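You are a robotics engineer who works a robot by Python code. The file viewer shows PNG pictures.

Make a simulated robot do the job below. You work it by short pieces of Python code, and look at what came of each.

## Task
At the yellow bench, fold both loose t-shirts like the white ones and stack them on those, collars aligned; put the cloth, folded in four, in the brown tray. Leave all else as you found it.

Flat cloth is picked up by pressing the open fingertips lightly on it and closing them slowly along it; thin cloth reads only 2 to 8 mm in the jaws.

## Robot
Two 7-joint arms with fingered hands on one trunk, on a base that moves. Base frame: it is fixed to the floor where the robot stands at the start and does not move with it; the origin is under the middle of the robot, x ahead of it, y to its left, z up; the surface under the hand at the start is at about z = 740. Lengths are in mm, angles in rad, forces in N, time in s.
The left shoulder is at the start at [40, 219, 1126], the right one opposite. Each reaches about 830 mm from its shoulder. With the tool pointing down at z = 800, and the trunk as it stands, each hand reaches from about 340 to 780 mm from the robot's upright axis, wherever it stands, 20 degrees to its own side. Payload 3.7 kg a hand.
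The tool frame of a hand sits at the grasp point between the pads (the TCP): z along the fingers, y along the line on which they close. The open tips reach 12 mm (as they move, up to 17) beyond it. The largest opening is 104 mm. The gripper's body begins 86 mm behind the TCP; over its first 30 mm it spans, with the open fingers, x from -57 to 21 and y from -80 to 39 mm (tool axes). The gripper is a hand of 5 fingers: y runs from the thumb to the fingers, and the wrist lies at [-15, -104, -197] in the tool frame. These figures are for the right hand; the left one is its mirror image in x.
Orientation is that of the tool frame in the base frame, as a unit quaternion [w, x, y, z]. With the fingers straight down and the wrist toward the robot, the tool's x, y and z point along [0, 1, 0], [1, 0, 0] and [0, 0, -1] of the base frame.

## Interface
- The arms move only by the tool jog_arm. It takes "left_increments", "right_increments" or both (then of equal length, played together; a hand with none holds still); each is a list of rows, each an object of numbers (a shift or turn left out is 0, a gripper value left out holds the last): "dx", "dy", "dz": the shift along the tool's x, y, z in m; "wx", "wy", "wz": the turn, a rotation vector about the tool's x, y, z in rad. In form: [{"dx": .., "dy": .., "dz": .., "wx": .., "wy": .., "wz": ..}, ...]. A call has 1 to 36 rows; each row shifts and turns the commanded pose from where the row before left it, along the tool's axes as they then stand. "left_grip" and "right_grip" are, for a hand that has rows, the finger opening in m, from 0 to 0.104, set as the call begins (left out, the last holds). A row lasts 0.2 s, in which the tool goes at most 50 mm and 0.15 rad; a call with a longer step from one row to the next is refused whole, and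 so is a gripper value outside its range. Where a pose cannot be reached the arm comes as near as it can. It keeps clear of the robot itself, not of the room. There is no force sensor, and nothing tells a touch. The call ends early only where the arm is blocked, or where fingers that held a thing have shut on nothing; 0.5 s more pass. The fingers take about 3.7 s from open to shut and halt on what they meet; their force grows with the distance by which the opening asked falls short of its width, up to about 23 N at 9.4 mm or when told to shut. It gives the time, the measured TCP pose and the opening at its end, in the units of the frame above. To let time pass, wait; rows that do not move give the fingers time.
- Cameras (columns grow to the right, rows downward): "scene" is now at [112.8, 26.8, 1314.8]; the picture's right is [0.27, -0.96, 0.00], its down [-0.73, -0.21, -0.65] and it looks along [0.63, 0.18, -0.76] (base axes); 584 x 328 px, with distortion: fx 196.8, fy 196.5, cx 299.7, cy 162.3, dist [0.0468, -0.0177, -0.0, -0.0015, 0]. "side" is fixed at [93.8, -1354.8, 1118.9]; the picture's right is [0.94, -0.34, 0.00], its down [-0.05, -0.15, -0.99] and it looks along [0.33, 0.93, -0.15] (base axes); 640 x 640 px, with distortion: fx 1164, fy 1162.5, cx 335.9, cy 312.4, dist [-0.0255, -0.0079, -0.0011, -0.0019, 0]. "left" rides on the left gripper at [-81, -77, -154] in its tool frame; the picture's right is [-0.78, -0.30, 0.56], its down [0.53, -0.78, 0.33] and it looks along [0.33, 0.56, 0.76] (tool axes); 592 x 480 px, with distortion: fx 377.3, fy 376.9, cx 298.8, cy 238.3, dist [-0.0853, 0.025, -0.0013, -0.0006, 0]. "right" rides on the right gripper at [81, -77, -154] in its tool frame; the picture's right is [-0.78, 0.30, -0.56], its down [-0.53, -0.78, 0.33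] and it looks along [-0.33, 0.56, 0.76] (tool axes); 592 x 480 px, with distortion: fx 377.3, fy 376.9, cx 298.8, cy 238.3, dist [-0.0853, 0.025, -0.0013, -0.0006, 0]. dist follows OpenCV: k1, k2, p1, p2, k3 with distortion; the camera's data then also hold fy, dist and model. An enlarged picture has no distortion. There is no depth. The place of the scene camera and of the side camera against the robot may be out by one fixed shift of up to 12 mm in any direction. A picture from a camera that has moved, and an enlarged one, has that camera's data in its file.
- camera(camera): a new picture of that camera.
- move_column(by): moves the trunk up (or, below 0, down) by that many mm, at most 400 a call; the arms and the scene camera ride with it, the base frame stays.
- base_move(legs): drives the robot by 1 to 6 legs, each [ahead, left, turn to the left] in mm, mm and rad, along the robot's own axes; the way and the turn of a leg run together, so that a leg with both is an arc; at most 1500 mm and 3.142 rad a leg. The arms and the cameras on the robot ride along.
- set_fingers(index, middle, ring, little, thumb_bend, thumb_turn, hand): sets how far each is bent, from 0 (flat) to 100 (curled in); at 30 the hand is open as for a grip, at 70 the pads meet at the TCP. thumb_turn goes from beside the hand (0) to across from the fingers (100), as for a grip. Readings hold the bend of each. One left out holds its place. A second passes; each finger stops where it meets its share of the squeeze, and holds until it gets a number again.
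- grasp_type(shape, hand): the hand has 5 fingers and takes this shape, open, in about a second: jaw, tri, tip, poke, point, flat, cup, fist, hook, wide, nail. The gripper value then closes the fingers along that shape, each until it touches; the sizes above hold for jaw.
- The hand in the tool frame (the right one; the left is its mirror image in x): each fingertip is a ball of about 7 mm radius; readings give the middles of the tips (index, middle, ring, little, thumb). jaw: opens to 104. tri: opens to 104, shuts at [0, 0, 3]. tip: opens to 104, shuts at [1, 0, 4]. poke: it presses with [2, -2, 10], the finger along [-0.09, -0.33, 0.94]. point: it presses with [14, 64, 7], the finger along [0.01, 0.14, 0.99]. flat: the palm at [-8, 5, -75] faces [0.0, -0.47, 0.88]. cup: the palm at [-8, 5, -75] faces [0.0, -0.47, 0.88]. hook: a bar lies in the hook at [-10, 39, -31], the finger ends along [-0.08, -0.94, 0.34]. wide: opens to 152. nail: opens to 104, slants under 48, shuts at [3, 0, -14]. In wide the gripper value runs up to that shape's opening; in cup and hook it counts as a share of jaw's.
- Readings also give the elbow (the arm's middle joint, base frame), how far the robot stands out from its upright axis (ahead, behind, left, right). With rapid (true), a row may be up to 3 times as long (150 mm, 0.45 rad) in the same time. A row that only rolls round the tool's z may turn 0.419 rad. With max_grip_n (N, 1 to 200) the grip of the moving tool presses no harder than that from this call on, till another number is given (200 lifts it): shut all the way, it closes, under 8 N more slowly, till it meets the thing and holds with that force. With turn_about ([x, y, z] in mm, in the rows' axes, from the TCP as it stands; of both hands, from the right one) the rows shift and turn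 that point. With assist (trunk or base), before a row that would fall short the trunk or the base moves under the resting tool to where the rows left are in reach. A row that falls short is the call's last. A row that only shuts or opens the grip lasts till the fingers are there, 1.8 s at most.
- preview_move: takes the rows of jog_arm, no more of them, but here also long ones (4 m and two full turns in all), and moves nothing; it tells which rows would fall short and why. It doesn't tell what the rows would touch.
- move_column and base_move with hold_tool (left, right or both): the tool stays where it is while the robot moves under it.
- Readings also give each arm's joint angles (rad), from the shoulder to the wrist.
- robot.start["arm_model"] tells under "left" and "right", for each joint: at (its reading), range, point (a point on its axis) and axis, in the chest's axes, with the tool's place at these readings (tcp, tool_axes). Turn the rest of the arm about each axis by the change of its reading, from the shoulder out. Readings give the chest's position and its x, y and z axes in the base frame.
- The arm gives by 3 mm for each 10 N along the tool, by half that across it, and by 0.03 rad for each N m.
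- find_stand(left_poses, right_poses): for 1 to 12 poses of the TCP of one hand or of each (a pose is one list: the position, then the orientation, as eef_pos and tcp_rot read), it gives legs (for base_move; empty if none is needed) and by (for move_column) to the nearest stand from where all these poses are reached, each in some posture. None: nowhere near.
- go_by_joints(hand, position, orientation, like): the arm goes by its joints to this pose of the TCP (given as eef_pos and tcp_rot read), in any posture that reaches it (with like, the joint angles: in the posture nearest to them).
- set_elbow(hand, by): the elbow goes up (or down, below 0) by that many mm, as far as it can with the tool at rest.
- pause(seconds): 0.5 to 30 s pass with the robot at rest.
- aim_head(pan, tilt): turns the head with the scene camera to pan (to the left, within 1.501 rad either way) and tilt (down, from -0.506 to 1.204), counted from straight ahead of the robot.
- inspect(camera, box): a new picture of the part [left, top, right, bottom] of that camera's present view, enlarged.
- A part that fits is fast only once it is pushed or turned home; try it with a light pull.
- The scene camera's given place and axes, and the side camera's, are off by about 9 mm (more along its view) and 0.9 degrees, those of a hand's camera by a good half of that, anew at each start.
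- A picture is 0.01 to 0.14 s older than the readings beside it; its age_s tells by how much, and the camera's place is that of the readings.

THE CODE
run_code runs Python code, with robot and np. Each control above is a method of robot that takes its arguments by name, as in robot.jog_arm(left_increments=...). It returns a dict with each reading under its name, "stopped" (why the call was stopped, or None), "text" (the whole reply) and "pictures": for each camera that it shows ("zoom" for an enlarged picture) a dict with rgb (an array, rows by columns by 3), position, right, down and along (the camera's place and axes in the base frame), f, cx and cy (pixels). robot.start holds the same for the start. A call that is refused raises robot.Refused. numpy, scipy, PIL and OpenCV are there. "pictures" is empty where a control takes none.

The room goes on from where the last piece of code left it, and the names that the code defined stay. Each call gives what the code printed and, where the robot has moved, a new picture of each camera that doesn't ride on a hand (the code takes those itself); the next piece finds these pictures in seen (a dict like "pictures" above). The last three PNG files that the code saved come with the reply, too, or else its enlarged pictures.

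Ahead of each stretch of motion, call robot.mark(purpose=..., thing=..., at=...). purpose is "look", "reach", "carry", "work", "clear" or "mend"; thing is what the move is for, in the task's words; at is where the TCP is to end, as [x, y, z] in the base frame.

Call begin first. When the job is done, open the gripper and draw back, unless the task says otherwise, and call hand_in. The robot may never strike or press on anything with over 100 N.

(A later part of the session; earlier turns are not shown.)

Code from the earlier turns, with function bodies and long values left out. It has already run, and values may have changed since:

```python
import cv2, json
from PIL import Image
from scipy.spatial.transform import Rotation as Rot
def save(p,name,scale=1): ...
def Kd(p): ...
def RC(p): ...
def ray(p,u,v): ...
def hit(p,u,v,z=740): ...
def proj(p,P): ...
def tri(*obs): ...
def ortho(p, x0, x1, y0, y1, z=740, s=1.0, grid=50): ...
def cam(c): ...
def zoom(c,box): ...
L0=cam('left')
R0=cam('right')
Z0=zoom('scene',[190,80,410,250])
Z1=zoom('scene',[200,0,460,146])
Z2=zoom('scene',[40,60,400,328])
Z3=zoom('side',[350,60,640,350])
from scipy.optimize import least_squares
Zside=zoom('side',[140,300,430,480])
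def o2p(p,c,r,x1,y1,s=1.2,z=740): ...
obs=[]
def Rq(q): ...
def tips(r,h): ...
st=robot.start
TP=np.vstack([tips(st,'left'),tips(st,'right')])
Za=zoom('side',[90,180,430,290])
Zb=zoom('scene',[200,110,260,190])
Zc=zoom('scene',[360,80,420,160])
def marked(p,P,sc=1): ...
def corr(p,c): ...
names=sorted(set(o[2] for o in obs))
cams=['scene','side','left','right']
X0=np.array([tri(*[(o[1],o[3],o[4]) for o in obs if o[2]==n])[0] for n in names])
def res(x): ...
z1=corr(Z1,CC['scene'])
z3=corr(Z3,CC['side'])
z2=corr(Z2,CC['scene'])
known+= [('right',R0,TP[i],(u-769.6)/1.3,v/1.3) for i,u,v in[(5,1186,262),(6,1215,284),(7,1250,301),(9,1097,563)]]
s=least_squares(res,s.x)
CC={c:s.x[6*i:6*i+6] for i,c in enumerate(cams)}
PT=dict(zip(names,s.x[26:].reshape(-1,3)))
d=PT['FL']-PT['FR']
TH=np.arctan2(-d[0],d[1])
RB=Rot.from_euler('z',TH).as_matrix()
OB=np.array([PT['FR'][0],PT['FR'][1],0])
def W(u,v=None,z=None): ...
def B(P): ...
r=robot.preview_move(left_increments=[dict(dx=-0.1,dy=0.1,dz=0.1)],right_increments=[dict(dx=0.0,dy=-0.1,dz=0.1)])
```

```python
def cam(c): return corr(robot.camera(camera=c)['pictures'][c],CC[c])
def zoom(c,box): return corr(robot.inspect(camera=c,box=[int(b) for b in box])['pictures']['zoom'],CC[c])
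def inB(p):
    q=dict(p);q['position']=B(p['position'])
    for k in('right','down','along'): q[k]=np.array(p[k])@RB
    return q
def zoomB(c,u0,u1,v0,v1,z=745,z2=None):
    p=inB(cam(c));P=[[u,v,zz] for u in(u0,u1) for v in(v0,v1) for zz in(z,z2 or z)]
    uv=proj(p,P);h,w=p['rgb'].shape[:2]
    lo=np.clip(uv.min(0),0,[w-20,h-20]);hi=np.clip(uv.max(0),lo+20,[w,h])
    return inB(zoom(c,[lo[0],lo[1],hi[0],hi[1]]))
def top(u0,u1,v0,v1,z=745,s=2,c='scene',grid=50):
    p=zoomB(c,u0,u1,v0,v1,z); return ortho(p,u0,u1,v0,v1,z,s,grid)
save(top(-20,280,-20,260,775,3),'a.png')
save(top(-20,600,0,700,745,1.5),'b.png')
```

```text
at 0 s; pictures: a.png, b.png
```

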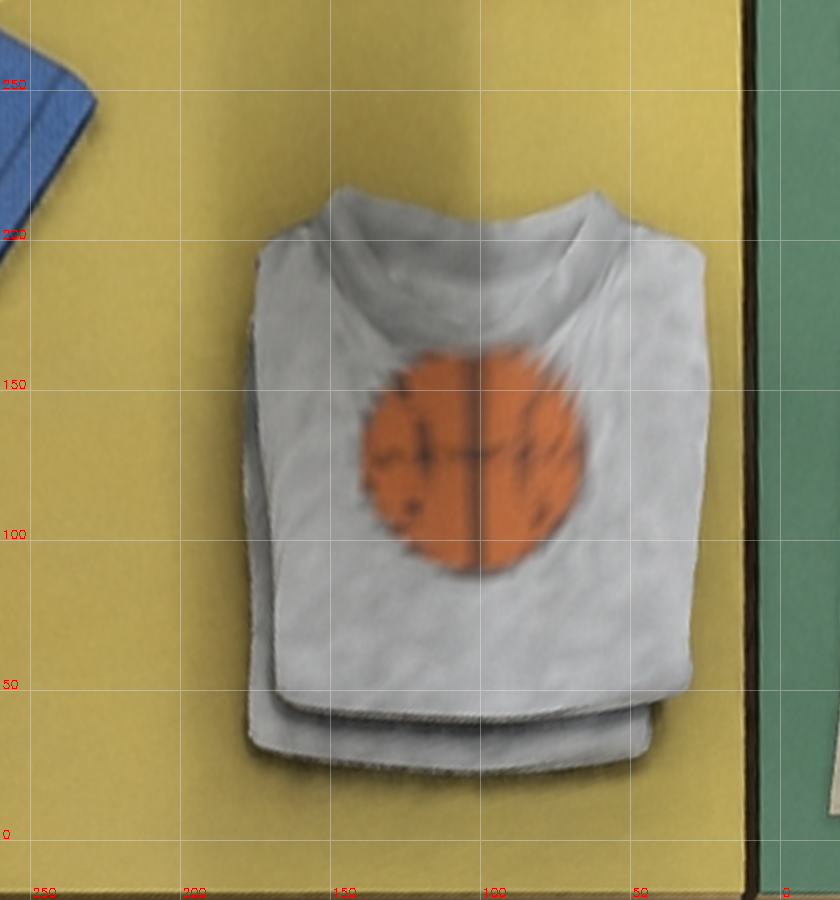

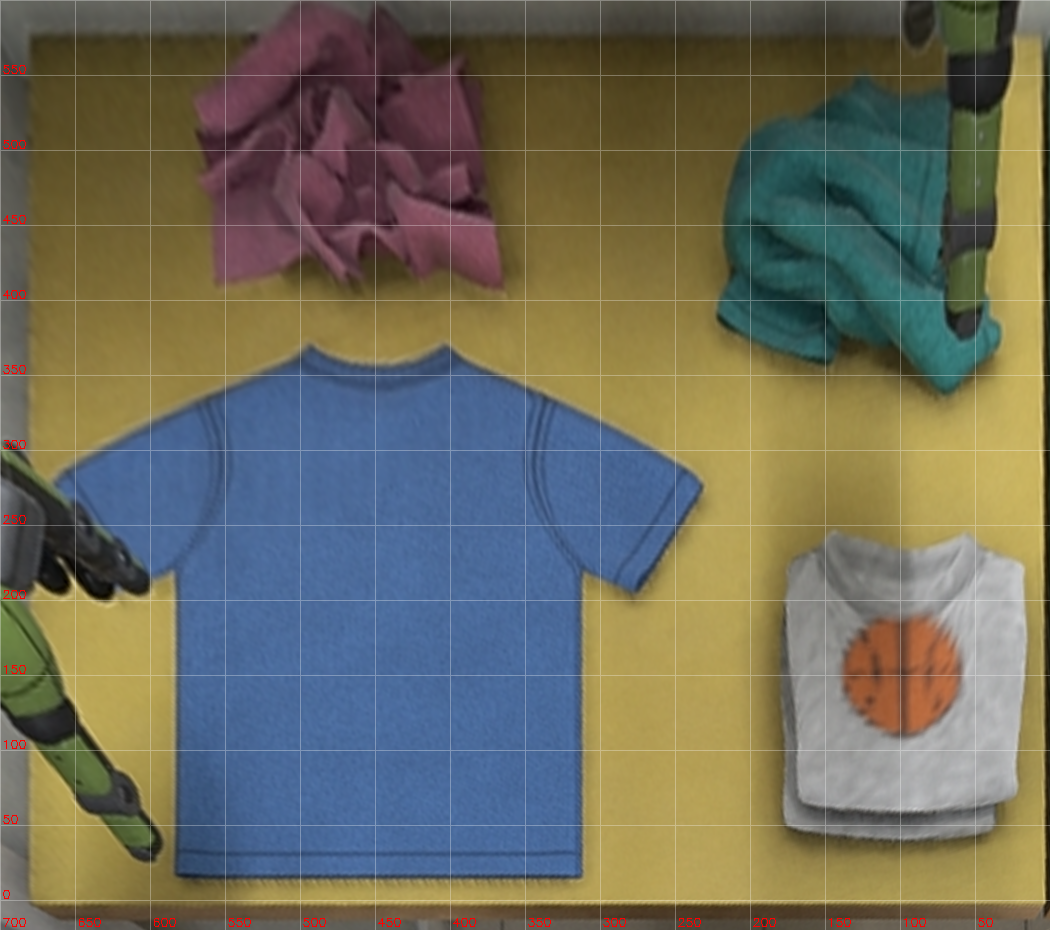

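```python
AM=st['arm_model']
def fk(h,q):
    m=AM[h];R=np.eye(3);t=np.zeros(3);pts=[];axs=[]
    for i in range(7):
        p=R@np.array(m['point'][i])+t;a=R@np.array(m['axis'][i]);a/=np.linalg.norm(a)
        pts.append(p);axs.append(a)
        Ri=Rot.from_rotvec(a*(q[i]-m['at'][i])).as_matrix()
        R=Ri@R;t=Ri@(t-p)+p
    return R@np.array(m['tcp'])+t,R@np.array(m['tool_axes']).T,np.array(pts),np.array(axs)
def chest(stand):  # stand: u,v,heading(deg, bench),z
    return np.array([stand[0],stand[1],stand[3]]),Rot.from_euler('z',stand[2],degrees=True).as_matrix()
def ikstep(h,q,p,R,n=30,qref=None,kn=0.0):
    rg=np.array(AM[h]['range']);q=np.array(q,float)
    for it in range(n):
        t,Rt,pts,axs=fk(h,q)
        e=np.r_[(p-t)/300,Rot.from_matrix(R@Rt.T).as_rotvec()]
        J=np.vstack([np.cross(axs,t-pts).T/300,axs.T])
        w=np.ones(7);dq=J.T@np.linalg.solve(J@J.T+1e-4*np.eye(6),e)
        lim=((q>rg[:,1]-.04)&(dq>0))|((q<rg[:,0]+.04)&(dq<0))
        if lim.any():
            J=J*(~lim);dq=J.T@np.linalg.solve(J@J.T+1e-4*np.eye(6),e)
        if qref is not None and it<n//2:
            dq+=(np.eye(7)-np.linalg.pinv(J)@J)@(qref-q)*kn
        dq*=min(1,.3/(np.abs(dq).max()+1e-9))
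        q=np.clip(q+dq,rg[:,0]+.03,rg[:,1]-.03)
        if np.linalg.norm(e)<1e-3 and qref is None:break
    t,Rt,pts,axs=fk(h,q)
    return q,np.linalg.norm(p-t),np.linalg.norm(Rot.from_matrix(R@Rt.T).as_rotvec()),pts
RD=np.array([[0,1,0],[1,0,0],[0,0,-1.]]).T
def ori(yaw=0,tilt=0,roll=0):
    # yaw: heading of tool y in the bench frame; tilt>0: fingers point forward (along the heading); roll about the heading
    return Rot.from_euler('z',yaw,degrees=True).as_matrix()@Rot.from_euler('x',roll,degrees=True).as_matrix()@Rot.from_euler('y',-tilt,degrees=True).as_matrix()@RD
from scipy.spatial.transform import Slerp
def simpath(h,q,stand,poses,verbose=True):
    c,Rc=chest(stand);t,Rt,_,_=fk(h,q);p0=c+Rc@t;R0_=Rc@Rt;out=[]
    for p,R in poses:
        p=np.array(p,float);n=int(max(np.linalg.norm(p-p0)/30,np.linalg.norm(Rot.from_matrix(R@R0_.T).as_rotvec())/.12,1))+1
        sl=Slerp([0,1],Rot.from_matrix([R0_,R]));mv=-1e9
        for s_ in np.linspace(0,1,n+1)[1:]:
            q,ep,er,pts=ikstep(h,q,Rc.T@(p0+(p-p0)*s_-c),Rc.T@sl(s_).as_matrix(),8)
            P=pts@Rc.T+c;mv=max(mv,P[[3,5],1].max())
        if verbose: print(h[0],p,'err %.0f %.2f'%(ep,er),'q',np.round(q,2).tolist(),'elb',P[3].round(),'wr',P[5].round(),'maxv %.0f'%mv)
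        p0,R0_=p,R
    return q
print('base front',[B(hit(z2,700/1.8,508/1.8,z)) for z in(150,250,350)])
for stand in [(-340,150,35,1126),(-340,150,35,1200),(-300,120,50,1200)]:
    print(stand)
    simpath('left',st['left_joint angles'],stand,[((30,327,750),ori(90)),((30,425,760),ori(90)),((30,567,750),ori(90)),((30,469,750),ori(90))])
    simpath('right',st['right_joint angles'],stand,[((262,255,750),ori(90)),((262,377,870),ori(90)),((262,495,750),ori(90)),((262,639,750),ori(90)),((262,517,870),ori(90)),((262,400,750),ori(90))])
```

```text
base front [array([-127.5,  219.3,  150. ]), array([-140.6,  215. ,  250. ]), array([-153.6,  210.7,  350. ])]
(-340, 150, 35, 1126)
l [ 30. 327. 750.] err 0 0.00 q [1.15, -0.17, -1.71, 1.36, 0.8, -1.96, 2.5] elb [-162.  451.  997.] wr [ 15. 223. 947.] maxv 626
l [ 30. 425. 760.] err 0 0.00 q [1.22, 0.06, -1.7, 1.46, 0.8, -1.87, 2.38] elb [-190.  522. 1016.] wr [ 15. 321. 957.] maxv 522
l [ 30. 567. 750.] err 0 0.00 q [1.27, 0.31, -1.72, 1.38, 0.77, -1.63, 2.15] elb [-239.  583. 1033.] wr [ 15. 463. 947.] maxv 583
l [ 30. 469. 750.] err 0 0.00 q [1.23, 0.15, -1.71, 1.45, 0.78, -1.79, 2.32] elb [-206.  544. 1019.] wr [ 15. 365. 947.] maxv 575
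r [262. 255. 750.] err 18 0.12 q [1.64, 0.7, -2.54, 1.28, -2.83, -0.37, -1.89] elb [ 135.  -24. 1128.] wr [265. 133. 917.] maxv 306
r [262. 377. 870.] err 23 0.22 q [1.83, 0.47, -2.54, 1.21, -2.83, -0.42, -1.61] elb [ 126.   42. 1185.] wr [ 267.  239. 1019.] maxv 239
r [262. 495. 750.] err 23 0.17 q [1.45, 0.1, -2.54, 0.57, -2.83, -0.54, -1.48] elb [  84.  155. 1071.] wr [256. 342. 924.] maxv 342
r [262. 639. 750.] err 99 0.25 q [1.47, -0.07, -2.54, 0.56, -2.83, -0.35, -1.38] elb [  54.  198. 1078.] wr [195. 415. 939.] maxv 415
r [262. 517. 870.] err 23 0.24 q [1.68, 0.13, -2.54, 0.73, -2.83, -0.57, -1.38] elb [  93.  148. 1146.] wr [ 263.  356. 1027.] maxv 407
r [262. 400. 750.] err 10 0.12 q [1.56, 0.32, -2.54, 0.91, -2.83, -0.45, -1.61] elb [ 118.   94. 1107.] wr [267. 269. 925.] maxv 342
(-340, 150, 35, 1200)
l [ 30. 327. 750.] err 0 0.00 q [0.88, -0.19, -1.6, 1.17, 0.45, -1.88, 2.35] elb [-194.  421. 1005.] wr [ 15. 223. 947.] maxv 613
l [ 30. 425. 760.] err 0 0.00 q [0.95, 0.03, -1.56, 1.29, 0.48, -1.82, 2.25] elb [-216.  492. 1018.] wr [ 15. 321. 957.] maxv 492
l [ 30. 567. 750.] err 0 0.00 q [1.02, 0.25, -1.53, 1.19, 0.51, -1.57, 2.05] elb [-250.  551. 1038.] wr [ 15. 463. 947.] maxv 551
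l [ 30. 469. 750.] err 0 0.00 q [0.97, 0.11, -1.56, 1.27, 0.48, -1.73, 2.19] elb [-228.  512. 1021.] wr [ 15. 365. 947.] maxv 544
r [262. 255. 750.] err 5 0.04 q [1.48, 0.58, -2.54, 1.06, -2.83, -0.44, -1.87] elb [ 132.   10. 1159.] wr [273. 143. 939.] maxv 309
r [262. 377. 870.] err 14 0.15 q [1.69, 0.42, -2.54, 1.1, -2.83, -0.41, -1.64] elb [ 127.   62. 1219.] wr [ 266.  244. 1036.] maxv 244
r [262. 495. 750.] err 44 0.13 q [1.33, 0.07, -2.54, 0.52, -2.83, -0.47, -1.53] elb [  73.  157. 1110.] wr [235. 338. 945.] maxv 338
r [262. 639. 750.] err 120 0.24 q [1.36, -0.09, -2.54, 0.52, -2.83, -0.27, -1.43] elb [  44.  198. 1119.] wr [176. 409. 962.] maxv 409
r [262. 517. 870.] err 25 0.20 q [1.53, 0.09, -2.54, 0.6, -2.83, -0.55, -1.43] elb [  86.  160. 1171.] wr [ 257.  357. 1037.] maxv 402
r [262. 400. 750.] err 8 0.08 q [1.35, 0.21, -2.54, 0.61, -2.83, -0.54, -1.62] elb [  96.  118. 1115.] wr [268. 275. 936.] maxv 344
(-300, 120, 50, 1200)
l [ 30. 327. 750.] err 0 0.00 q [0.8, -0.27, -1.61, 1.19, 0.29, -1.85, 2.17] elb [-225.  386.  991.] wr [ 15. 223. 947.] maxv 543
l [ 30. 425. 760.] err 0 0.00 q [0.9, -0.1, -1.55, 1.24, 0.34, -1.76, 2.05] elb [-246.  446. 1006.] wr [ 15. 321. 957.] maxv 446
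l [ 30. 567. 750.] err 0 0.00 q [0.99, 0.04, -1.49, 1.03, 0.4, -1.47, 1.84] elb [-266.  489. 1028.] wr [ 15. 463. 947.] maxv 489
l [ 30. 469. 750.] err 0 0.00 q [0.92, -0.04, -1.53, 1.18, 0.35, -1.66, 2.0] elb [-255.  461. 1011.] wr [ 15. 365. 947.] maxv 484
r [262. 255. 750.] err 2 0.01 q [1.56, 0.96, -2.54, 1.46, -2.83, -0.17, -1.95] elb [ 210.   -9. 1183.] wr [276. 149. 945.] maxv 383
r [262. 377. 870.] err 22 0.15 q [1.77, 0.78, -2.54, 1.46, -2.83, -0.15, -1.72] elb [ 207.   47. 1230.] wr [ 272.  250. 1028.] maxv 250
r [262. 495. 750.] err 7 0.07 q [1.37, 0.29, -2.54, 0.67, -2.83, -0.39, -1.46] elb [ 145.  184. 1123.] wr [273. 372. 937.] maxv 372
r [262. 639. 750.] err 76 0.17 q [1.33, 0.09, -2.54, 0.47, -2.83, -0.34, -1.35] elb [ 101.  230. 1109.] wr [225. 444. 951.] maxv 444
r [262. 517. 870.] err 23 0.33 q [1.66, 0.36, -2.54, 0.95, -2.83, -0.35, -1.14] elb [ 164.  173. 1213.] wr [ 274.  390. 1048.] maxv 438
r [262. 400. 750.] err 7 0.10 q [1.5, 0.54, -2.54, 1.09, -2.83, -0.24, -1.53] elb [ 188.  121. 1166.] wr [277. 295. 947.] maxv 362
at 0 s; pictures: none, as the robot has not moved
```

```python
sc=inB(cam('scene'))
save(ortho(sc,-600,500,-500,800,250,0.7,100),'a.png')
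save(zoom('scene',[150,230,420,328]),'b.png',1.7)
QN={'left':np.array([.5,.3,-.3,1.7,.3,-1.0,.3]),'right':np.array([.5,.3,-.3,1.7,.3,-1.0,.3])}
print(fk('left',QN['left'])[:3],fk('right',QN['right'])[:3])
def bestik(h,stand,p,R,q0=None,w_el=0.0):
    c,Rc=chest(stand);rg=np.array(AM[h]['range']);q0=QN[h] if q0 is None else np.array(q0)
    pc=Rc.T@(np.array(p,float)-c);Rr=Rc.T@R
    def f(q):
        t,Rt,pts,_=fk(h,q);P=pts@Rc.T+c
        return np.r_[(t-pc)/2,Rot.from_matrix(Rr@Rt.T).as_rotvec()*100,(q-q0)*.5,np.maximum(0,q-rg[:,1]+.25)*10,np.maximum(0,rg[:,0]+.25-q)*10,max(0,P[3,1]-600)/20]
    s=least_squares(f,np.clip(q0,rg[:,0]+.01,rg[:,1]-.01),bounds=(rg[:,0],rg[:,1]),max_nfev=60)
    t,Rt,pts,_=fk(h,s.x)
    return s.x,np.linalg.norm(t-pc),pts@Rc.T+c
def show(h,stand,poses,q0=None):
    for p,R in poses:
        q,e,P=bestik(h,stand,p,R,q0);print(' ',h[0],p,'e%.0f'%e,np.round(q,2).tolist(),'sh',P[1].round(),'el',P[3].round(),'wr',P[5].round())
for stand in [(-290,300,30,1150),(-290,300,15,1150)]:
    print(stand)
    show('left',stand,[((30,327,750),ori(90)),((30,327,750),ori(-90)),((30,567,750),ori(90)),((30,469,750),ori(90))])
    show('right',stand,[((262,255,750),ori(90)),((262,377,870),ori(90)),((262,639,750),ori(70)),((262,400,750),ori(100))])
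```

```text
(array([ 622.6,  160. , -260.9]), array([[ 0.2,  0.9,  0.4],
       [ 1. , -0.1, -0.2],
       [-0.1,  0.4, -0.9]]), array([[  38. ,  149.5,    0.8],
       [  38. ,  218. ,    0.9],
       [  81.7,  246.2,  -78.7],
       [ 201.3,  306.4, -257. ],
       [ 288.9,  281.6, -227. ],
       [ 450.8,  218.2, -129.9],
       [ 498.5,  207.7, -155.4]])) (array([ 622.6, -161.7, -261.1]), array([[-0.2,  0.9,  0.4],
       [ 1. ,  0.1,  0.2],
       [ 0.1,  0.4, -0.9]]), array([[  38. , -151.8,    0.5],
       [  38. , -220.3,    0.4],
       [  81.7, -248.4,  -79.3],
       [ 201.4, -308.1, -257.7],
       [ 288.9, -283.5, -227.5],
       [ 450.7, -220.2, -130.4],
       [ 498.4, -209.6, -155.7]]))
(-290, 300, 30, 1150)
  l (30, 327, 750) e19 [0.12, -0.4, -1.09, 1.46, -0.7, -2.01, 1.88] sh [-366.  508. 1151.] el [-258.  409.  869.] wr [-21. 249. 936.]
  l (30, 327, 750) e0 [0.52, -0.04, -0.98, 1.55, 0.98, -1.51, -0.98] sh [-366.  508. 1151.] el [-207.  567.  882.] wr [ 45. 431. 947.]
  l (30, 567, 750) e0 [0.16, -0.26, -0.53, 1.69, -0.83, -1.87, 1.32] sh [-366.  508. 1151.] el [-263.  463.  853.] wr [ 15. 463. 947.]
  l (30, 469, 750) e0 [0.11, -0.38, -0.72, 1.6, -0.91, -1.96, 1.49] sh [-366.  508. 1151.] el [-262.  420.  864.] wr [ 14. 365. 947.]
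  r (262, 255, 750) e0 [0.27, 0.64, -0.07, 1.52, 1.19, -1.41, -1.02] sh [-147.  128. 1150.] el [ 23.   9. 910.] wr [277. 151. 947.]
  r (262, 377, 870) e0 [0.64, 0.52, -0.28, 1.59, 1.1, -1.57, -0.64] sh [-147.  128. 1150.] el [ 87.  89. 939.] wr [ 277.  272. 1067.]
  r (262, 639, 750) e0 [0.96, -0.15, -0.48, 0.55, 0.55, -0.89, -0.41] sh [-147.  128. 1150.] el [ 55. 311. 988.] wr [240. 536. 947.]
  r (262, 400, 750) e0 [0.58, 0.38, -0.32, 1.27, 1.05, -1.42, -1.05] sh [-147.  128. 1150.] el [ 65. 121. 913.] wr [295. 300. 947.]
(-290, 300, 15, 1150)
  l (30, 327, 750) e16 [0.01, -0.4, -0.83, 1.58, -0.91, -2.01, 1.82] sh [-310.  520. 1151.] el [-257.  392.  865.] wr [-15. 243. 937.]
  l (30, 327, 750) e0 [0.43, 0.19, -0.85, 1.77, 0.96, -1.47, -0.84] sh [-310.  520. 1151.] el [-183.  600.  871.] wr [ 45. 431. 947.]
  l (30, 567, 750) e0 [0.03, -0.24, -0.28, 1.9, -0.92, -1.86, 1.26] sh [-310.  520. 1151.] el [-260.  449.  845.] wr [ 15. 463. 947.]
  l (30, 469, 750) e0 [0.0, -0.35, -0.5, 1.79, -1.03, -1.95, 1.44] sh [-310.  520. 1151.] el [-261.  411.  857.] wr [ 14. 365. 947.]
  r (262, 255, 750) e0 [0.59, 0.37, -0.32, 1.25, 1.07, -1.46, -1.12] sh [-196.   97. 1150.] el [  8.  38. 914.] wr [277. 151. 947.]
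  r (262, 377, 870) e0 [0.85, 0.18, -0.44, 1.29, 0.99, -1.58, -0.8] sh [-196.   97. 1150.] el [ 56. 114. 958.] wr [ 277.  273. 1067.]
  r (262, 639, 750) e25 [1.17, -0.4, -1.52, 0.2, 1.59, -0.57, -0.5] sh [-196.   97. 1150.] el [  21.  303. 1042.] wr [208. 508. 947.]
  r (262, 400, 750) e0 [0.81, 0.04, -0.39, 0.88, 0.92, -1.41, -1.24] sh [-196.   97. 1150.] el [ 40. 155. 945.] wr [295. 300. 947.]
at 0 s; pictures: a.png, b.png
```

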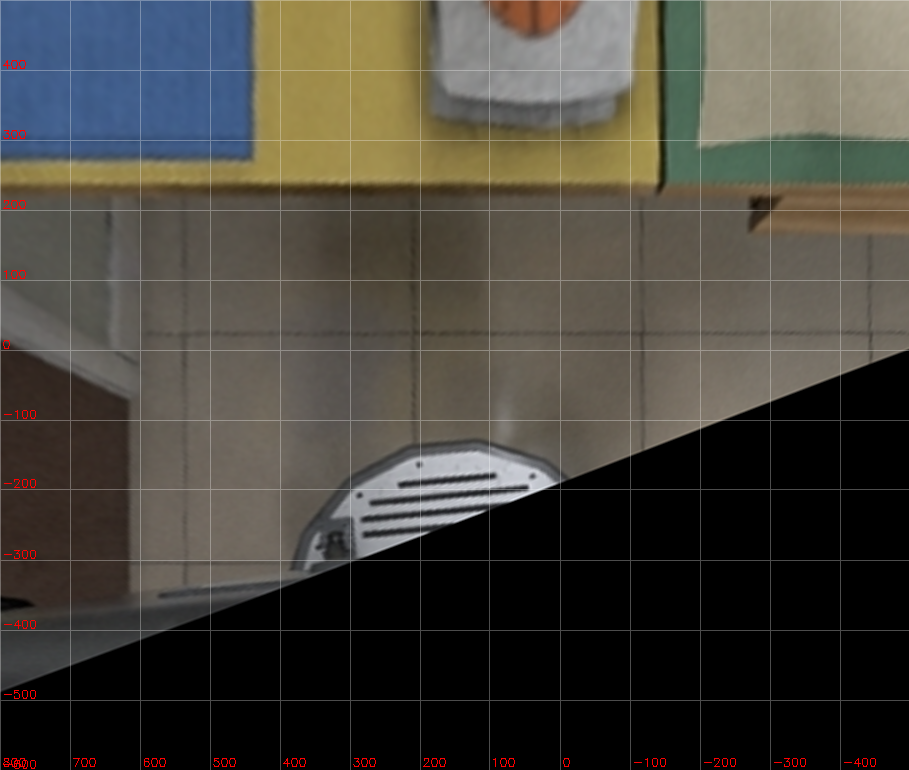

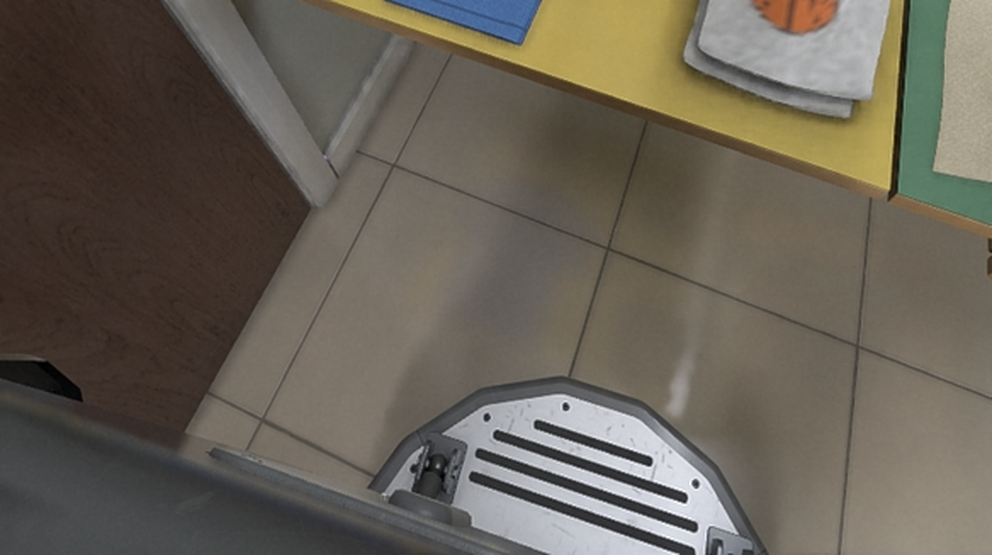

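```python
def bestik(h,stand,p,R,q0=None):
    c,Rc=chest(stand);rg=np.array(AM[h]['range']);q0=QN[h] if q0 is None else np.array(q0)
    pc=Rc.T@(np.array(p,float)-c);Rr=Rc.T@R
    def f(q):
        t,Rt,pts,_=fk(h,q);P=pts@Rc.T+c
        return np.r_[(t-pc)/2,Rot.from_matrix(Rr@Rt.T).as_rotvec()*100,(q-q0)*.5,np.maximum(0,q-rg[:,1]+.25)*10,np.maximum(0,rg[:,0]+.25-q)*10,max(0,P[3,1]-600)/20,max(0,230-np.hypot(*pts[3,:2]))/20]
    s=least_squares(f,np.clip(q0,rg[:,0]+.01,rg[:,1]-.01),bounds=(rg[:,0],rg[:,1]),max_nfev=60)
    t,Rt,pts,_=fk(h,s.x)
    return s.x,np.linalg.norm(t-pc),pts@Rc.T+c
for stand in [(-270,220,45,1170),(-250,170,60,1170),(-250,200,55,1200)]:
    print(stand)
    show('left',stand,[((30,327,750),ori(80)),((30,377,800),ori(90)),((30,425,750),ori(90)),((30,567,750),ori(80)),((30,469,750),ori(90))])
    show('right',stand,[((262,255,750),ori(80)),((262,377,870),ori(90)),((262,495,750),ori(100)),((262,639,750),ori(80)),((262,400,750),ori(100))])
```

```text
(-270, 220, 45, 1170)
  l (30, 327, 750) e1 [0.3, -0.32, -1.3, 1.44, -0.45, -2.01, 1.74] sh [-397.  401. 1171.] el [-248.  382.  891.] wr [ -4. 228. 946.]
  l (30, 377, 800) e5 [0.15, -0.4, -1.0, 1.58, -0.8, -2.01, 1.48] sh [-397.  401. 1171.] el [-261.  340.  890.] wr [  6. 276. 993.]
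  l (30, 425, 750) e1 [0.36, -0.22, -1.1, 1.49, -0.43, -2.01, 1.71] sh [-397.  401. 1171.] el [-255.  423.  888.] wr [ 14. 321. 947.]
  l (30, 567, 750) e0 [0.31, -0.1, -0.7, 1.58, -0.5, -1.69, 1.21] sh [-397.  401. 1171.] el [-287.  449.  877.] wr [ -3. 467. 947.]
  l (30, 469, 750) e0 [0.36, -0.17, -1.0, 1.52, -0.45, -1.95, 1.62] sh [-397.  401. 1171.] el [-263.  438.  885.] wr [ 15. 365. 947.]
  r (262, 255, 750) e0 [-0.12, 0.73, 0.08, 1.78, 1.08, -1.12, -0.6] sh [ -87.   91. 1170.] el [ 58. -64. 934.] wr [259. 149. 947.]
  r (262, 377, 870) e0 [0.44, 0.67, -0.19, 1.76, 1.07, -1.44, -0.44] sh [ -87.   91. 1170.] el [138.  42. 951.] wr [ 277.  272. 1067.]
  r (262, 495, 750) e0 [0.63, 0.32, -0.34, 1.13, 0.93, -1.23, -0.87] sh [ -87.   91. 1170.] el [115. 163. 936.] wr [295. 395. 947.]
  r (262, 639, 750) e0 [0.99, -0.05, -0.31, 0.43, 0.58, -0.84, -0.59] sh [ -87.   91. 1170.] el [  92.  301. 1013.] wr [259. 533. 947.]
  r (262, 400, 750) e0 [0.4, 0.52, -0.26, 1.42, 1.06, -1.27, -0.86] sh [ -87.   91. 1170.] el [111.  72. 923.] wr [295. 300. 947.]
(-250, 170, 60, 1170)
  l (30, 327, 750) e0 [0.58, -0.3, -1.6, 1.47, -0.02, -1.97, 1.88] sh [-420.  312. 1171.] el [-242.  397.  922.] wr [ -3. 227. 947.]
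  l (30, 377, 800) e1 [0.3, -0.37, -1.17, 1.53, -0.56, -2.01, 1.47] sh [-420.  312. 1171.] el [-258.  327.  898.] wr [ 13. 274. 996.]
  l (30, 425, 750) e0 [0.49, -0.23, -1.27, 1.42, -0.24, -1.91, 1.68] sh [-420.  312. 1171.] el [-266.  396.  906.] wr [ 15. 321. 947.]
  l (30, 567, 750) e0 [0.48, -0.15, -0.84, 1.37, -0.34, -1.55, 1.17] sh [-420.  312. 1171.] el [-288.  414.  901.] wr [ -3. 467. 947.]
  l (30, 469, 750) e0 [0.48, -0.21, -1.13, 1.41, -0.31, -1.83, 1.55] sh [-420.  312. 1171.] el [-273.  399.  903.] wr [ 15. 365. 947.]
  r (262, 255, 750) e0 [-0.43, 0.59, 0.43, 1.94, 1.0, -1.12, -0.52] sh [ -40.   93. 1170.] el [ 74. -78. 928.] wr [259. 149. 947.]
  r (262, 377, 870) e0 [0.12, 0.78, 0.1, 1.94, 1.05, -1.4, -0.29] sh [ -40.   93. 1170.] el [179.  22. 951.] wr [ 277.  272. 1067.]
  r (262, 495, 750) e0 [0.44, 0.53, -0.24, 1.34, 0.96, -1.17, -0.67] sh [ -40.   93. 1170.] el [162. 134. 929.] wr [295. 395. 947.]
  r (262, 639, 750) e0 [0.81, 0.21, -0.35, 0.8, 0.58, -0.93, -0.32] sh [ -40.   93. 1170.] el [131. 270. 970.] wr [259. 533. 947.]
  r (262, 400, 750) e0 [0.14, 0.69, -0.08, 1.61, 1.08, -1.16, -0.67] sh [ -40.   93. 1170.] el [160.  40. 929.] wr [295. 300. 947.]
(-250, 200, 55, 1200)
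  l (30, 327, 750) e0 [0.59, -0.3, -1.69, 1.39, 0.06, -1.95, 2.06] sh [-407.  356. 1201.] el [-220.  425.  953.] wr [ -3. 227. 947.]
  l (30, 377, 800) e1 [0.27, -0.34, -1.2, 1.5, -0.54, -2.01, 1.61] sh [-407.  356. 1201.] el [-258.  357.  920.] wr [ 13. 274. 996.]
  l (30, 425, 750) e0 [0.46, -0.2, -1.31, 1.4, -0.23, -1.9, 1.81] sh [-407.  356. 1201.] el [-259.  425.  928.] wr [ 15. 321. 947.]
  l (30, 567, 750) e0 [0.36, -0.13, -0.81, 1.42, -0.44, -1.54, 1.22] sh [-407.  356. 1201.] el [-292.  426.  913.] wr [ -3. 467. 947.]
  l (30, 469, 750) e0 [0.42, -0.17, -1.16, 1.4, -0.33, -1.83, 1.67] sh [-407.  356. 1201.] el [-271.  426.  922.] wr [ 15. 365. 947.]
  r (262, 255, 750) e0 [-0.03, 1.44, -0.77, 1.85, 0.97, -0.22, 0.2] sh [ -48.  105. 1200.] el [ 216.  -64. 1144.] wr [259. 149. 947.]
  r (262, 377, 870) e0 [0.13, 0.77, 0.0, 1.89, 1.06, -1.32, -0.36] sh [ -48.  105. 1200.] el [162.  18. 978.] wr [ 277.  272. 1067.]
  r (262, 495, 750) e0 [0.45, 0.46, -0.29, 1.27, 0.96, -1.13, -0.77] sh [ -48.  105. 1200.] el [145. 143. 950.] wr [295. 395. 947.]
  r (262, 639, 750) e0 [0.8, 0.14, -0.37, 0.72, 0.6, -0.86, -0.4] sh [ -48.  105. 1200.] el [120. 279. 994.] wr [259. 533. 947.]
  r (262, 400, 750) e0 [0.17, 0.64, -0.15, 1.53, 1.08, -1.13, -0.78] sh [ -48.  105. 1200.] el [140.  50. 950.] wr [295. 300. 947.]
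at 0 s; pictures: none, as the robot has not moved
```

```python
def hitv(p,u,v,vv):
    r=ray(p,u,v);o=np.array(p['position']);return o+r*(vv-o[1])/r[1]
sd=inB(cam('side'));z2b=inB(z2)
print('plate',hitv(sd,76,237,713),hitv(sd,104,237,713),hitv(z2b,263/1.8,80/1.8,713),hitv(z2b,222/1.8,101/1.8,713))
print('frame',hitv(sd,128,200,705),hitv(sd,163,200,700))
for stand in [(-270,220,40,1126),(-280,220,30,1126),(-270,230,45,1126)]:
    print(stand)
    show('left',stand,[((30,327,750),ori(-85)),((30,425,750),ori(-90)),((30,567,750),ori(75)),((30,469,750),ori(90))])
    show('right',stand,[((262,255,750),ori(80)),((262,377,870),ori(90)),((262,495,750),ori(100)),((262,635,750),ori(75)),((262,400,750),ori(100))])
```

```text
plate [-108.3  713.   930.8] [-64.  713.  929.7] [ -63.8  713.  1078.6] [-103.9  713.  1079.3]
frame [-24.4 705.  989.5] [ 31.2 700.  988.9]
(-270, 220, 40, 1126)
  l (30, 327, 750) e0 [0.56, -0.0, -0.93, 1.6, 1.06, -1.61, -1.04] sh [-381.  411. 1127.] el [-234.  514.  865.] wr [ 36. 432. 947.]
  l (30, 425, 750) e0 [0.62, 0.08, -0.76, 1.48, 1.15, -1.76, -1.31] sh [-381.  411. 1127.] el [-239.  547.  877.] wr [ 45. 529. 947.]
  l (30, 567, 750) e0 [0.28, -0.08, -0.58, 1.78, -0.52, -1.77, 1.02] sh [-381.  411. 1127.] el [-279.  449.  828.] wr [-11. 470. 947.]
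  l (30, 469, 750) e1 [0.25, -0.24, -0.8, 1.68, -0.69, -2.01, 1.39] sh [-381.  411. 1127.] el [-255.  402.  835.] wr [ 14. 365. 947.]
  r (262, 255, 750) e0 [0.07, 0.75, -0.03, 1.82, 1.09, -1.23, -0.52] sh [ -99.   76. 1126.] el [ 67. -67. 896.] wr [259. 149. 947.]
  r (262, 377, 870) e0 [0.62, 0.58, -0.27, 1.72, 1.06, -1.57, -0.42] sh [ -99.   76. 1126.] el [141.  58. 920.] wr [ 277.  272. 1067.]
  r (262, 495, 750) e0 [0.73, 0.24, -0.38, 1.12, 0.9, -1.32, -0.83] sh [ -99.   76. 1126.] el [114. 167. 909.] wr [295. 395. 947.]
  r (262, 635, 750) e0 [1.03, -0.12, -0.38, 0.51, 0.51, -0.92, -0.41] sh [ -99.   76. 1126.] el [ 85. 289. 980.] wr [249. 530. 947.]
  r (262, 400, 750) e0 [0.54, 0.46, -0.32, 1.43, 1.04, -1.38, -0.81] sh [ -99.   76. 1126.] el [112.  77. 889.] wr [295. 300. 947.]
(-280, 220, 30, 1126)
  l (30, 327, 750) e0 [0.53, 0.15, -0.86, 1.71, 1.07, -1.57, -0.95] sh [-356.  428. 1127.] el [-223.  541.  861.] wr [ 36. 432. 947.]
  l (30, 425, 750) e0 [0.55, 0.24, -0.68, 1.61, 1.19, -1.72, -1.23] sh [-356.  428. 1127.] el [-235.  572.  871.] wr [ 45. 529. 947.]
  l (30, 567, 750) e0 [0.2, -0.05, -0.42, 1.89, -0.58, -1.79, 1.0] sh [-356.  428. 1127.] el [-275.  447.  820.] wr [-12. 470. 947.]
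  l (30, 469, 750) e1 [0.19, -0.22, -0.63, 1.77, -0.79, -2.01, 1.34] sh [-356.  428. 1127.] el [-253.  395.  828.] wr [ 14. 365. 947.]
  r (262, 255, 750) e0 [0.37, 0.6, -0.27, 1.64, 1.04, -1.29, -0.6] sh [-137.   48. 1126.] el [ 49. -47. 887.] wr [259. 149. 947.]
  r (262, 377, 870) e0 [0.79, 0.35, -0.39, 1.5, 0.99, -1.58, -0.55] sh [-137.   48. 1126.] el [111.  74. 929.] wr [ 277.  272. 1067.]
  r (262, 495, 750) e0 [0.91, -0.02, -0.36, 0.75, 0.81, -1.27, -1.03] sh [-137.   48. 1126.] el [ 83. 191. 948.] wr [295. 395. 947.]
  r (262, 635, 750) e19 [1.21, -0.29, -1.13, 0.16, 1.28, -0.64, -0.5] sh [-137.   48. 1126.] el [  54.  284. 1031.] wr [226. 506. 946.]
  r (262, 400, 750) e0 [0.71, 0.23, -0.4, 1.17, 0.96, -1.4, -0.95] sh [-137.   48. 1126.] el [ 84. 100. 904.] wr [295. 300. 947.]
(-270, 230, 45, 1126)
  l (30, 327, 750) e0 [0.57, -0.1, -0.98, 1.52, 1.03, -1.63, -1.08] sh [-397.  411. 1127.] el [-238.  504.  868.] wr [ 36. 432. 947.]
  l (30, 425, 750) e0 [0.64, -0.02, -0.82, 1.4, 1.12, -1.76, -1.34] sh [-397.  411. 1127.] el [-241.  540.  882.] wr [ 45. 529. 947.]
  l (30, 567, 750) e0 [0.32, -0.11, -0.69, 1.72, -0.49, -1.77, 1.06] sh [-397.  411. 1127.] el [-282.  459.  834.] wr [-11. 470. 947.]
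  l (30, 469, 750) e1 [0.29, -0.27, -0.9, 1.61, -0.64, -2.01, 1.43] sh [-397.  411. 1127.] el [-256.  410.  842.] wr [ 14. 365. 946.]
  r (262, 255, 750) e0 [-0.12, 0.72, 0.21, 1.88, 1.1, -1.27, -0.57] sh [ -87.  101. 1126.] el [ 56. -55. 890.] wr [259. 149. 947.]
  r (262, 377, 870) e0 [0.49, 0.7, -0.15, 1.82, 1.12, -1.55, -0.39] sh [ -87.  101. 1126.] el [150.  53. 920.] wr [ 277.  272. 1067.]
  r (262, 495, 750) e0 [0.64, 0.37, -0.34, 1.27, 0.95, -1.32, -0.77] sh [ -87.  101. 1126.] el [126. 160. 898.] wr [295. 395. 947.]
  r (262, 635, 750) e0 [0.89, 0.05, -0.43, 0.83, 0.53, -1.03, -0.29] sh [ -87.  101. 1126.] el [100. 278. 940.] wr [249. 530. 947.]
  r (262, 400, 750) e0 [0.41, 0.58, -0.23, 1.54, 1.09, -1.36, -0.77] sh [ -87.  101. 1126.] el [121.  70. 889.] wr [295. 300. 947.]
at 0 s; pictures: none, as the robot has not moved
```

```python
S={'r':st}; CMD={}
def quat(R):
    x,y,z,w=Rot.from_matrix(R).as_quat();return [float(w),float(x),float(y),float(z)]
def meas(h): r=S['r'];return B(r[h+'_eef_pos']),RB.T@Rq(r[h+'_tcp_rot'])
def sync(h=None):
    for k in([h] if h else['left','right']): CMD[k]=meas(k)
def stand_now():
    r=S['r'];c=B(r['chest position']);return (c[0],c[1],np.degrees(r['robot x, y, heading'][2]-TH),c[2])
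def tipsB(h): return B(tips(S['r'],h))
def ypr(R):
    M=R@RD.T;a=Rot.from_matrix(M).as_euler('ZXY',degrees=True);return np.array([a[0],-a[2],a[1]])
def rep(hs=('left','right')):
    r=S['r']
    if r.get('stopped'): print('STOPPED',r['stopped'])
    for h in hs:
        p,R=meas(h);print(h[0],p,'ypr',ypr(R).round(),'d',p-CMD[h][0],'open',r[h+'_opening'],'elb',B(r[h+'_elbow']).round(),'q',np.round(r[h+'_joint angles'],2).tolist())
def upd(r):
    S['r']={**S['r'],**{k:v for k,v in r.items() if k!='pictures'}};S['last']=r;return r
def mark(purpose,thing,p): robot.mark(purpose=purpose,thing=thing,at=[float(round(x)) for x in W(p)])
def rows_for(paths,step=40,rstep=.13):
    hs=[h for h in paths if paths[h]];cur={h:CMD[h] for h in hs};rows={h:[] for h in hs}
    for i in range(max(len(paths[h]) for h in hs)):
        tg={};n=1
        for h in hs:
            w=paths[h][min(i,len(paths[h])-1)]
            p=np.array(w[0],float);R=cur[h][1] if len(w)<2 or w[1] is None else w[1];tg[h]=(p,R)
            stp=step[min(i,len(step)-1)] if isinstance(step,(list,tuple)) else step
            n=max(n,int(np.ceil(np.linalg.norm(p-cur[h][0])/stp-1e-6)),int(np.ceil(np.linalg.norm(Rot.from_matrix(cur[h][1].T@R).as_rotvec())/rstep-1e-6)))
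        for h in hs:
            p0,R0=cur[h];p,R=tg[h];w=Rot.from_matrix(R0.T@R).as_rotvec()/n;Rk=R0
            for k in range(n):
                d=Rk.T@(p-p0)/n/1000
                rows[h].append(dict(dx=float(d[0]),dy=float(d[1]),dz=float(d[2]),wx=float(w[0]),wy=float(w[1]),wz=float(w[2])))
                Rk=Rk@Rot.from_rotvec(w).as_matrix()
            cur[h]=(p,R)
    return rows,cur
def go(L=None,R=None,gl=None,gr=None,step=40,rstep=.13,preview=False,**kw):
    rows,cur=rows_for({'left':L,'right':R},step,rstep);n=len(next(iter(rows.values())))
    if preview:
        if n>36: rows,cur=rows_for({'left':L,'right':R},400,1.5)
        print(n,'rows:',robot.preview_move(**{h+'_increments':rows[h] for h in rows})['text'].split('\nleft fingertips')[0].split('\nright fingertips')[0]);return
    for a in range(0,n,36):
        k={h+'_increments':rows[h][a:a+36] for h in rows}
        if gl is not None and a==0: k['left_grip']=gl/1000
        if gr is not None and a==0: k['right_grip']=gr/1000
        r=upd(robot.jog_arm(**k,**kw))
        if r['stopped']:
            print('STOPPED',r['stopped']);print(r['text'][:600]);sync();raise RuntimeError('stopped')
    CMD.update(cur)
    for h in rows:
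        if np.linalg.norm(meas(h)[0]-CMD[h][0])>12: print('far from aim',h,meas(h)[0],CMD[h][0],r['text'][:500])
    return r
def gbj(h,p,R,like=None):
    k=dict(hand=h,position=[float(x) for x in W(p)],orientation=quat(RB@R))
    if like is not None:k['like']=[float(x) for x in like]
    r=upd(robot.go_by_joints(**k));CMD[h]=(np.array(p,float),R)
    if r['stopped']: print('STOPPED',r['stopped']);sync(h)
    return r
def jpath(h,q1,stand=None,q0=None,n=8):
    c,Rc=chest(stand or stand_now());q0=np.array(S['r'][h+'_joint angles'] if q0 is None else q0)
    for s_ in np.linspace(0,1,n+1):
        t,Rt,pts,_=fk(h,q0+(np.array(q1)-q0)*s_);P=pts@Rc.T+c
        print('  tcp',(Rc@t+c).round(),'cam',(Rc@(t+Rt@np.array([81*(1 if h=='right' else -1),-77,-154]))+c).round(),'wr',P[5].round(),'el',P[3].round())
def base_to(u,v,hd,**kw):
    r=S['r'];x,y,a=r['robot x, y, heading'];T=W(u,v,0);dx,dy=T[0]-x,T[1]-y
    return [float(dx*np.cos(a)+dy*np.sin(a)),float(-dx*np.sin(a)+dy*np.cos(a)),float(np.radians(hd)+TH-a)]
sync();print(stand_now())
ST1=(-265,225,45,1126)
def carried(p,R,stA,stB):
    cA,RA=chest(stA);cB,RB_=chest(stB);return cB+RB_@RA.T@(np.array(p,float)-cA),RB_@RA.T@R
pre={}
for h,p,R in[('left',(30,340,860),ori(-85)),('right',(245,255,860),ori(80))]:
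    q,e,P=bestik(h,ST1,p,R);pre[h]=(*carried(p,R,ST1,stand_now()),q);print(h,np.round(q,2).tolist(),e,pre[h][0]);jpath(h,q)
```

```text
(np.float64(-381.8947121441117), np.float64(138.92565277142353), np.float64(5.338559371947874), np.float64(1125.4))
left [0.78, -0.08, -0.93, 1.69, 1.25, -1.76, -0.84] 0.0035238214807850952 [-81.4  39.2 859.4]
  tcp [ -5. 465. 937.] cam [ -76.  377. 1090.] wr [-113.  470. 1133.] el [-299.  629.  971.]
  tcp [ -1. 423. 905.] cam [ -74.  355. 1068.] wr [ -84.  455. 1111.] el [-274.  604.  944.]
  tcp [  1. 373. 881.] cam [ -74.  330. 1050.] wr [ -56.  429. 1089.] el [-249.  574.  923.]
  tcp [ -0. 319. 863.] cam [ -77.  302. 1036.] wr [ -31.  393. 1072.] el [-224.  541.  907.]
  tcp [ -6. 261. 852.] cam [ -82.  273. 1027.] wr [ -11.  349. 1058.] el [-200.  505.  896.]
  tcp [-17. 203. 848.] cam [ -88.  243. 1020.] wr [   2.  296. 1050.] el [-178.  465.  892.]
  tcp [-33. 146. 848.] cam [ -93.  213. 1016.] wr [   8.  238. 1048.] el [-158.  424.  893.]
  tcp [-54.  91. 853.] cam [ -99.  182. 1014.] wr [   4.  178. 1050.] el [-143.  382.  899.]
  tcp [-81.  39. 859.] cam [-104.  149. 1013.] wr [ -10.  116. 1057.] el [-132.  340.  910.]
right [0.01, 0.74, 0.33, 2.11, 1.15, -1.59, -0.35] 0.007900266729173768 [  29.9 -163.5  859.4]
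  tcp [182. 104. 973.] cam [  99.  178. 1127.] wr [  80.   80. 1170.] el [ -27. -172. 1065.]
  tcp [ 116.  207. 1003.] cam [  90.  150. 1183.] wr [  82.   46. 1154.] el [ -43. -186. 1023.]
  tcp [  85.  229. 1120.] cam [ 119.   68. 1216.] wr [  80.    6. 1135.] el [ -66. -201.  986.]
  tcp [ 121.  148. 1230.] cam [ 158.  -33. 1185.] wr [  75.  -38. 1115.] el [ -95. -216.  955.]
  tcp [ 196.    8. 1249.] cam [ 168. -108. 1102.] wr [  63.  -83. 1095.] el [-128. -232.  929.]
  tcp [ 251. -119. 1164.] cam [ 134. -139. 1015.] wr [  45. -128. 1077.] el [-165. -247.  910.]
  tcp [ 241. -184. 1028.] cam [  65. -140.  970.] wr [  21. -171. 1064.] el [-203. -263.  898.]
  tcp [ 160. -187.  912.] cam [ -12. -138.  975.] wr [  -8. -210. 1057.] el [-242. -279.  894.]
  tcp [  30. -163.  859.] cam [ -81. -152. 1013.] wr [ -40. -243. 1057.] el [-281. -293.  897.]
at 0 s; pictures: none, as the robot has not moved
```

```python
mark('reach','blue t-shirt',(245,255,860))
r=gbj('right',*pre['right']);rep(['right'])
r=gbj('left',*pre['left']);rep(['left']);print(r['stands out'],r['time'])
```

```text
r [  30.4 -163.5  858.8] ypr [40.  0. -0.] d [ 0.6  0.  -0.6] open 103.7 elb [-283. -299.  903.] q [-0.0, 0.77, 0.33, 2.12, 1.16, -1.56, -0.34]
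l [-81.5  39.1 859.7] ypr [-124.    0.   -0.] d [-0.1 -0.1  0.3] open 103.5 elb [-120.  357.  924.] q [0.85, -0.03, -1.01, 1.7, 1.33, -1.67, -0.81]
[460.0, 370.0, 280.0, 520.0] 8.0
at 8 s; pictures: scene, side
```

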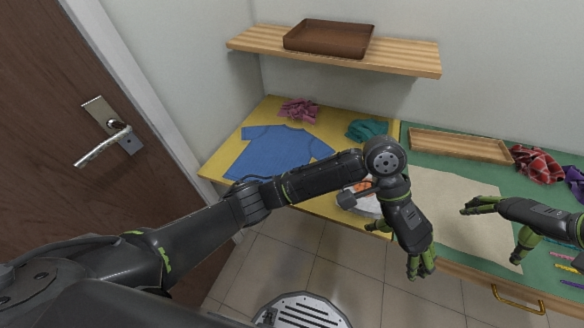

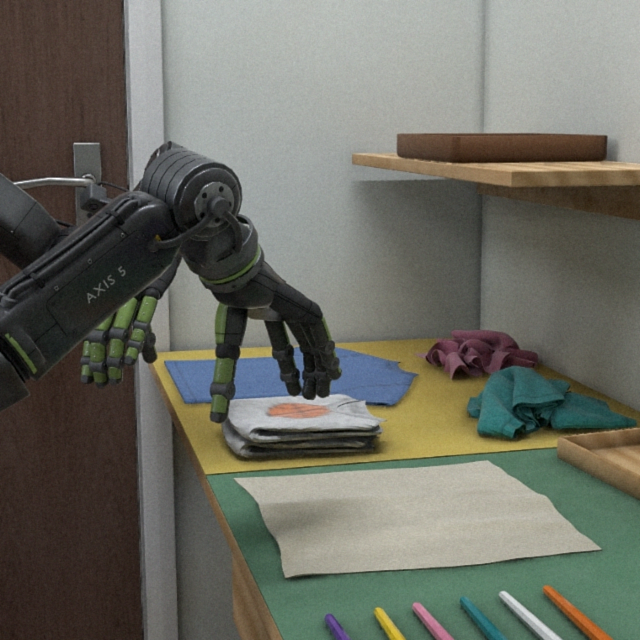

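```python
TE0=zoomB('scene',330,570,0,260,745,790); save(TE0,'a.png',1.8)
def leg(u,v,hd):
    a,l,t=base_to(u,v,hd)
    if abs(t)<1e-3: return [a,l,t]
    V=np.array([[np.sin(t)/t,-(1-np.cos(t))/t],[(1-np.cos(t))/t,np.sin(t)/t]])
    x=np.linalg.solve(V,[a,l]);return [float(x[0]),float(x[1]),t]
def drive(u,v,hd,**kw):
    r=upd(robot.base_move(legs=[leg(u,v,hd)],**kw));sync();print('stand',np.array(stand_now()),r['stopped'],r['stands out']);return r
def look(u,v,z=745):
    s_=stand_now();a=np.arctan2(v-s_[1],u-s_[0])-np.radians(s_[2]);d=np.hypot(u-s_[0],v-s_[1])-90
    return upd(robot.aim_head(pan=float(np.clip(a,-1.5,1.5)),tilt=float(min(1.2,np.arctan2(s_[3]+190-z,d)))))
drive(*ST1[:3]);rep()
save(top(-20,600,0,700,745,1.5),'b.png')
```

```text
stand [-265.2  226.9   45.6 1125.4] None [470.0, 370.0, 280.0, 520.0]
l [ 27.7 346.3 859.2] ypr [-84.   0.  -0.] d [0. 0. 0.] open 103.5 elb [-206.  565.  924.] q [0.85, -0.03, -1.01, 1.69, 1.33, -1.67, -0.81]
r [243.5 262.4 857.9] ypr [80.  0.  0.] d [0. 0. 0.] open 103.7 elb [ 90. -43. 902.] q [-0.0, 0.77, 0.33, 2.12, 1.17, -1.56, -0.34]
at 11 s; pictures: scene, side, a.png, b.png
```

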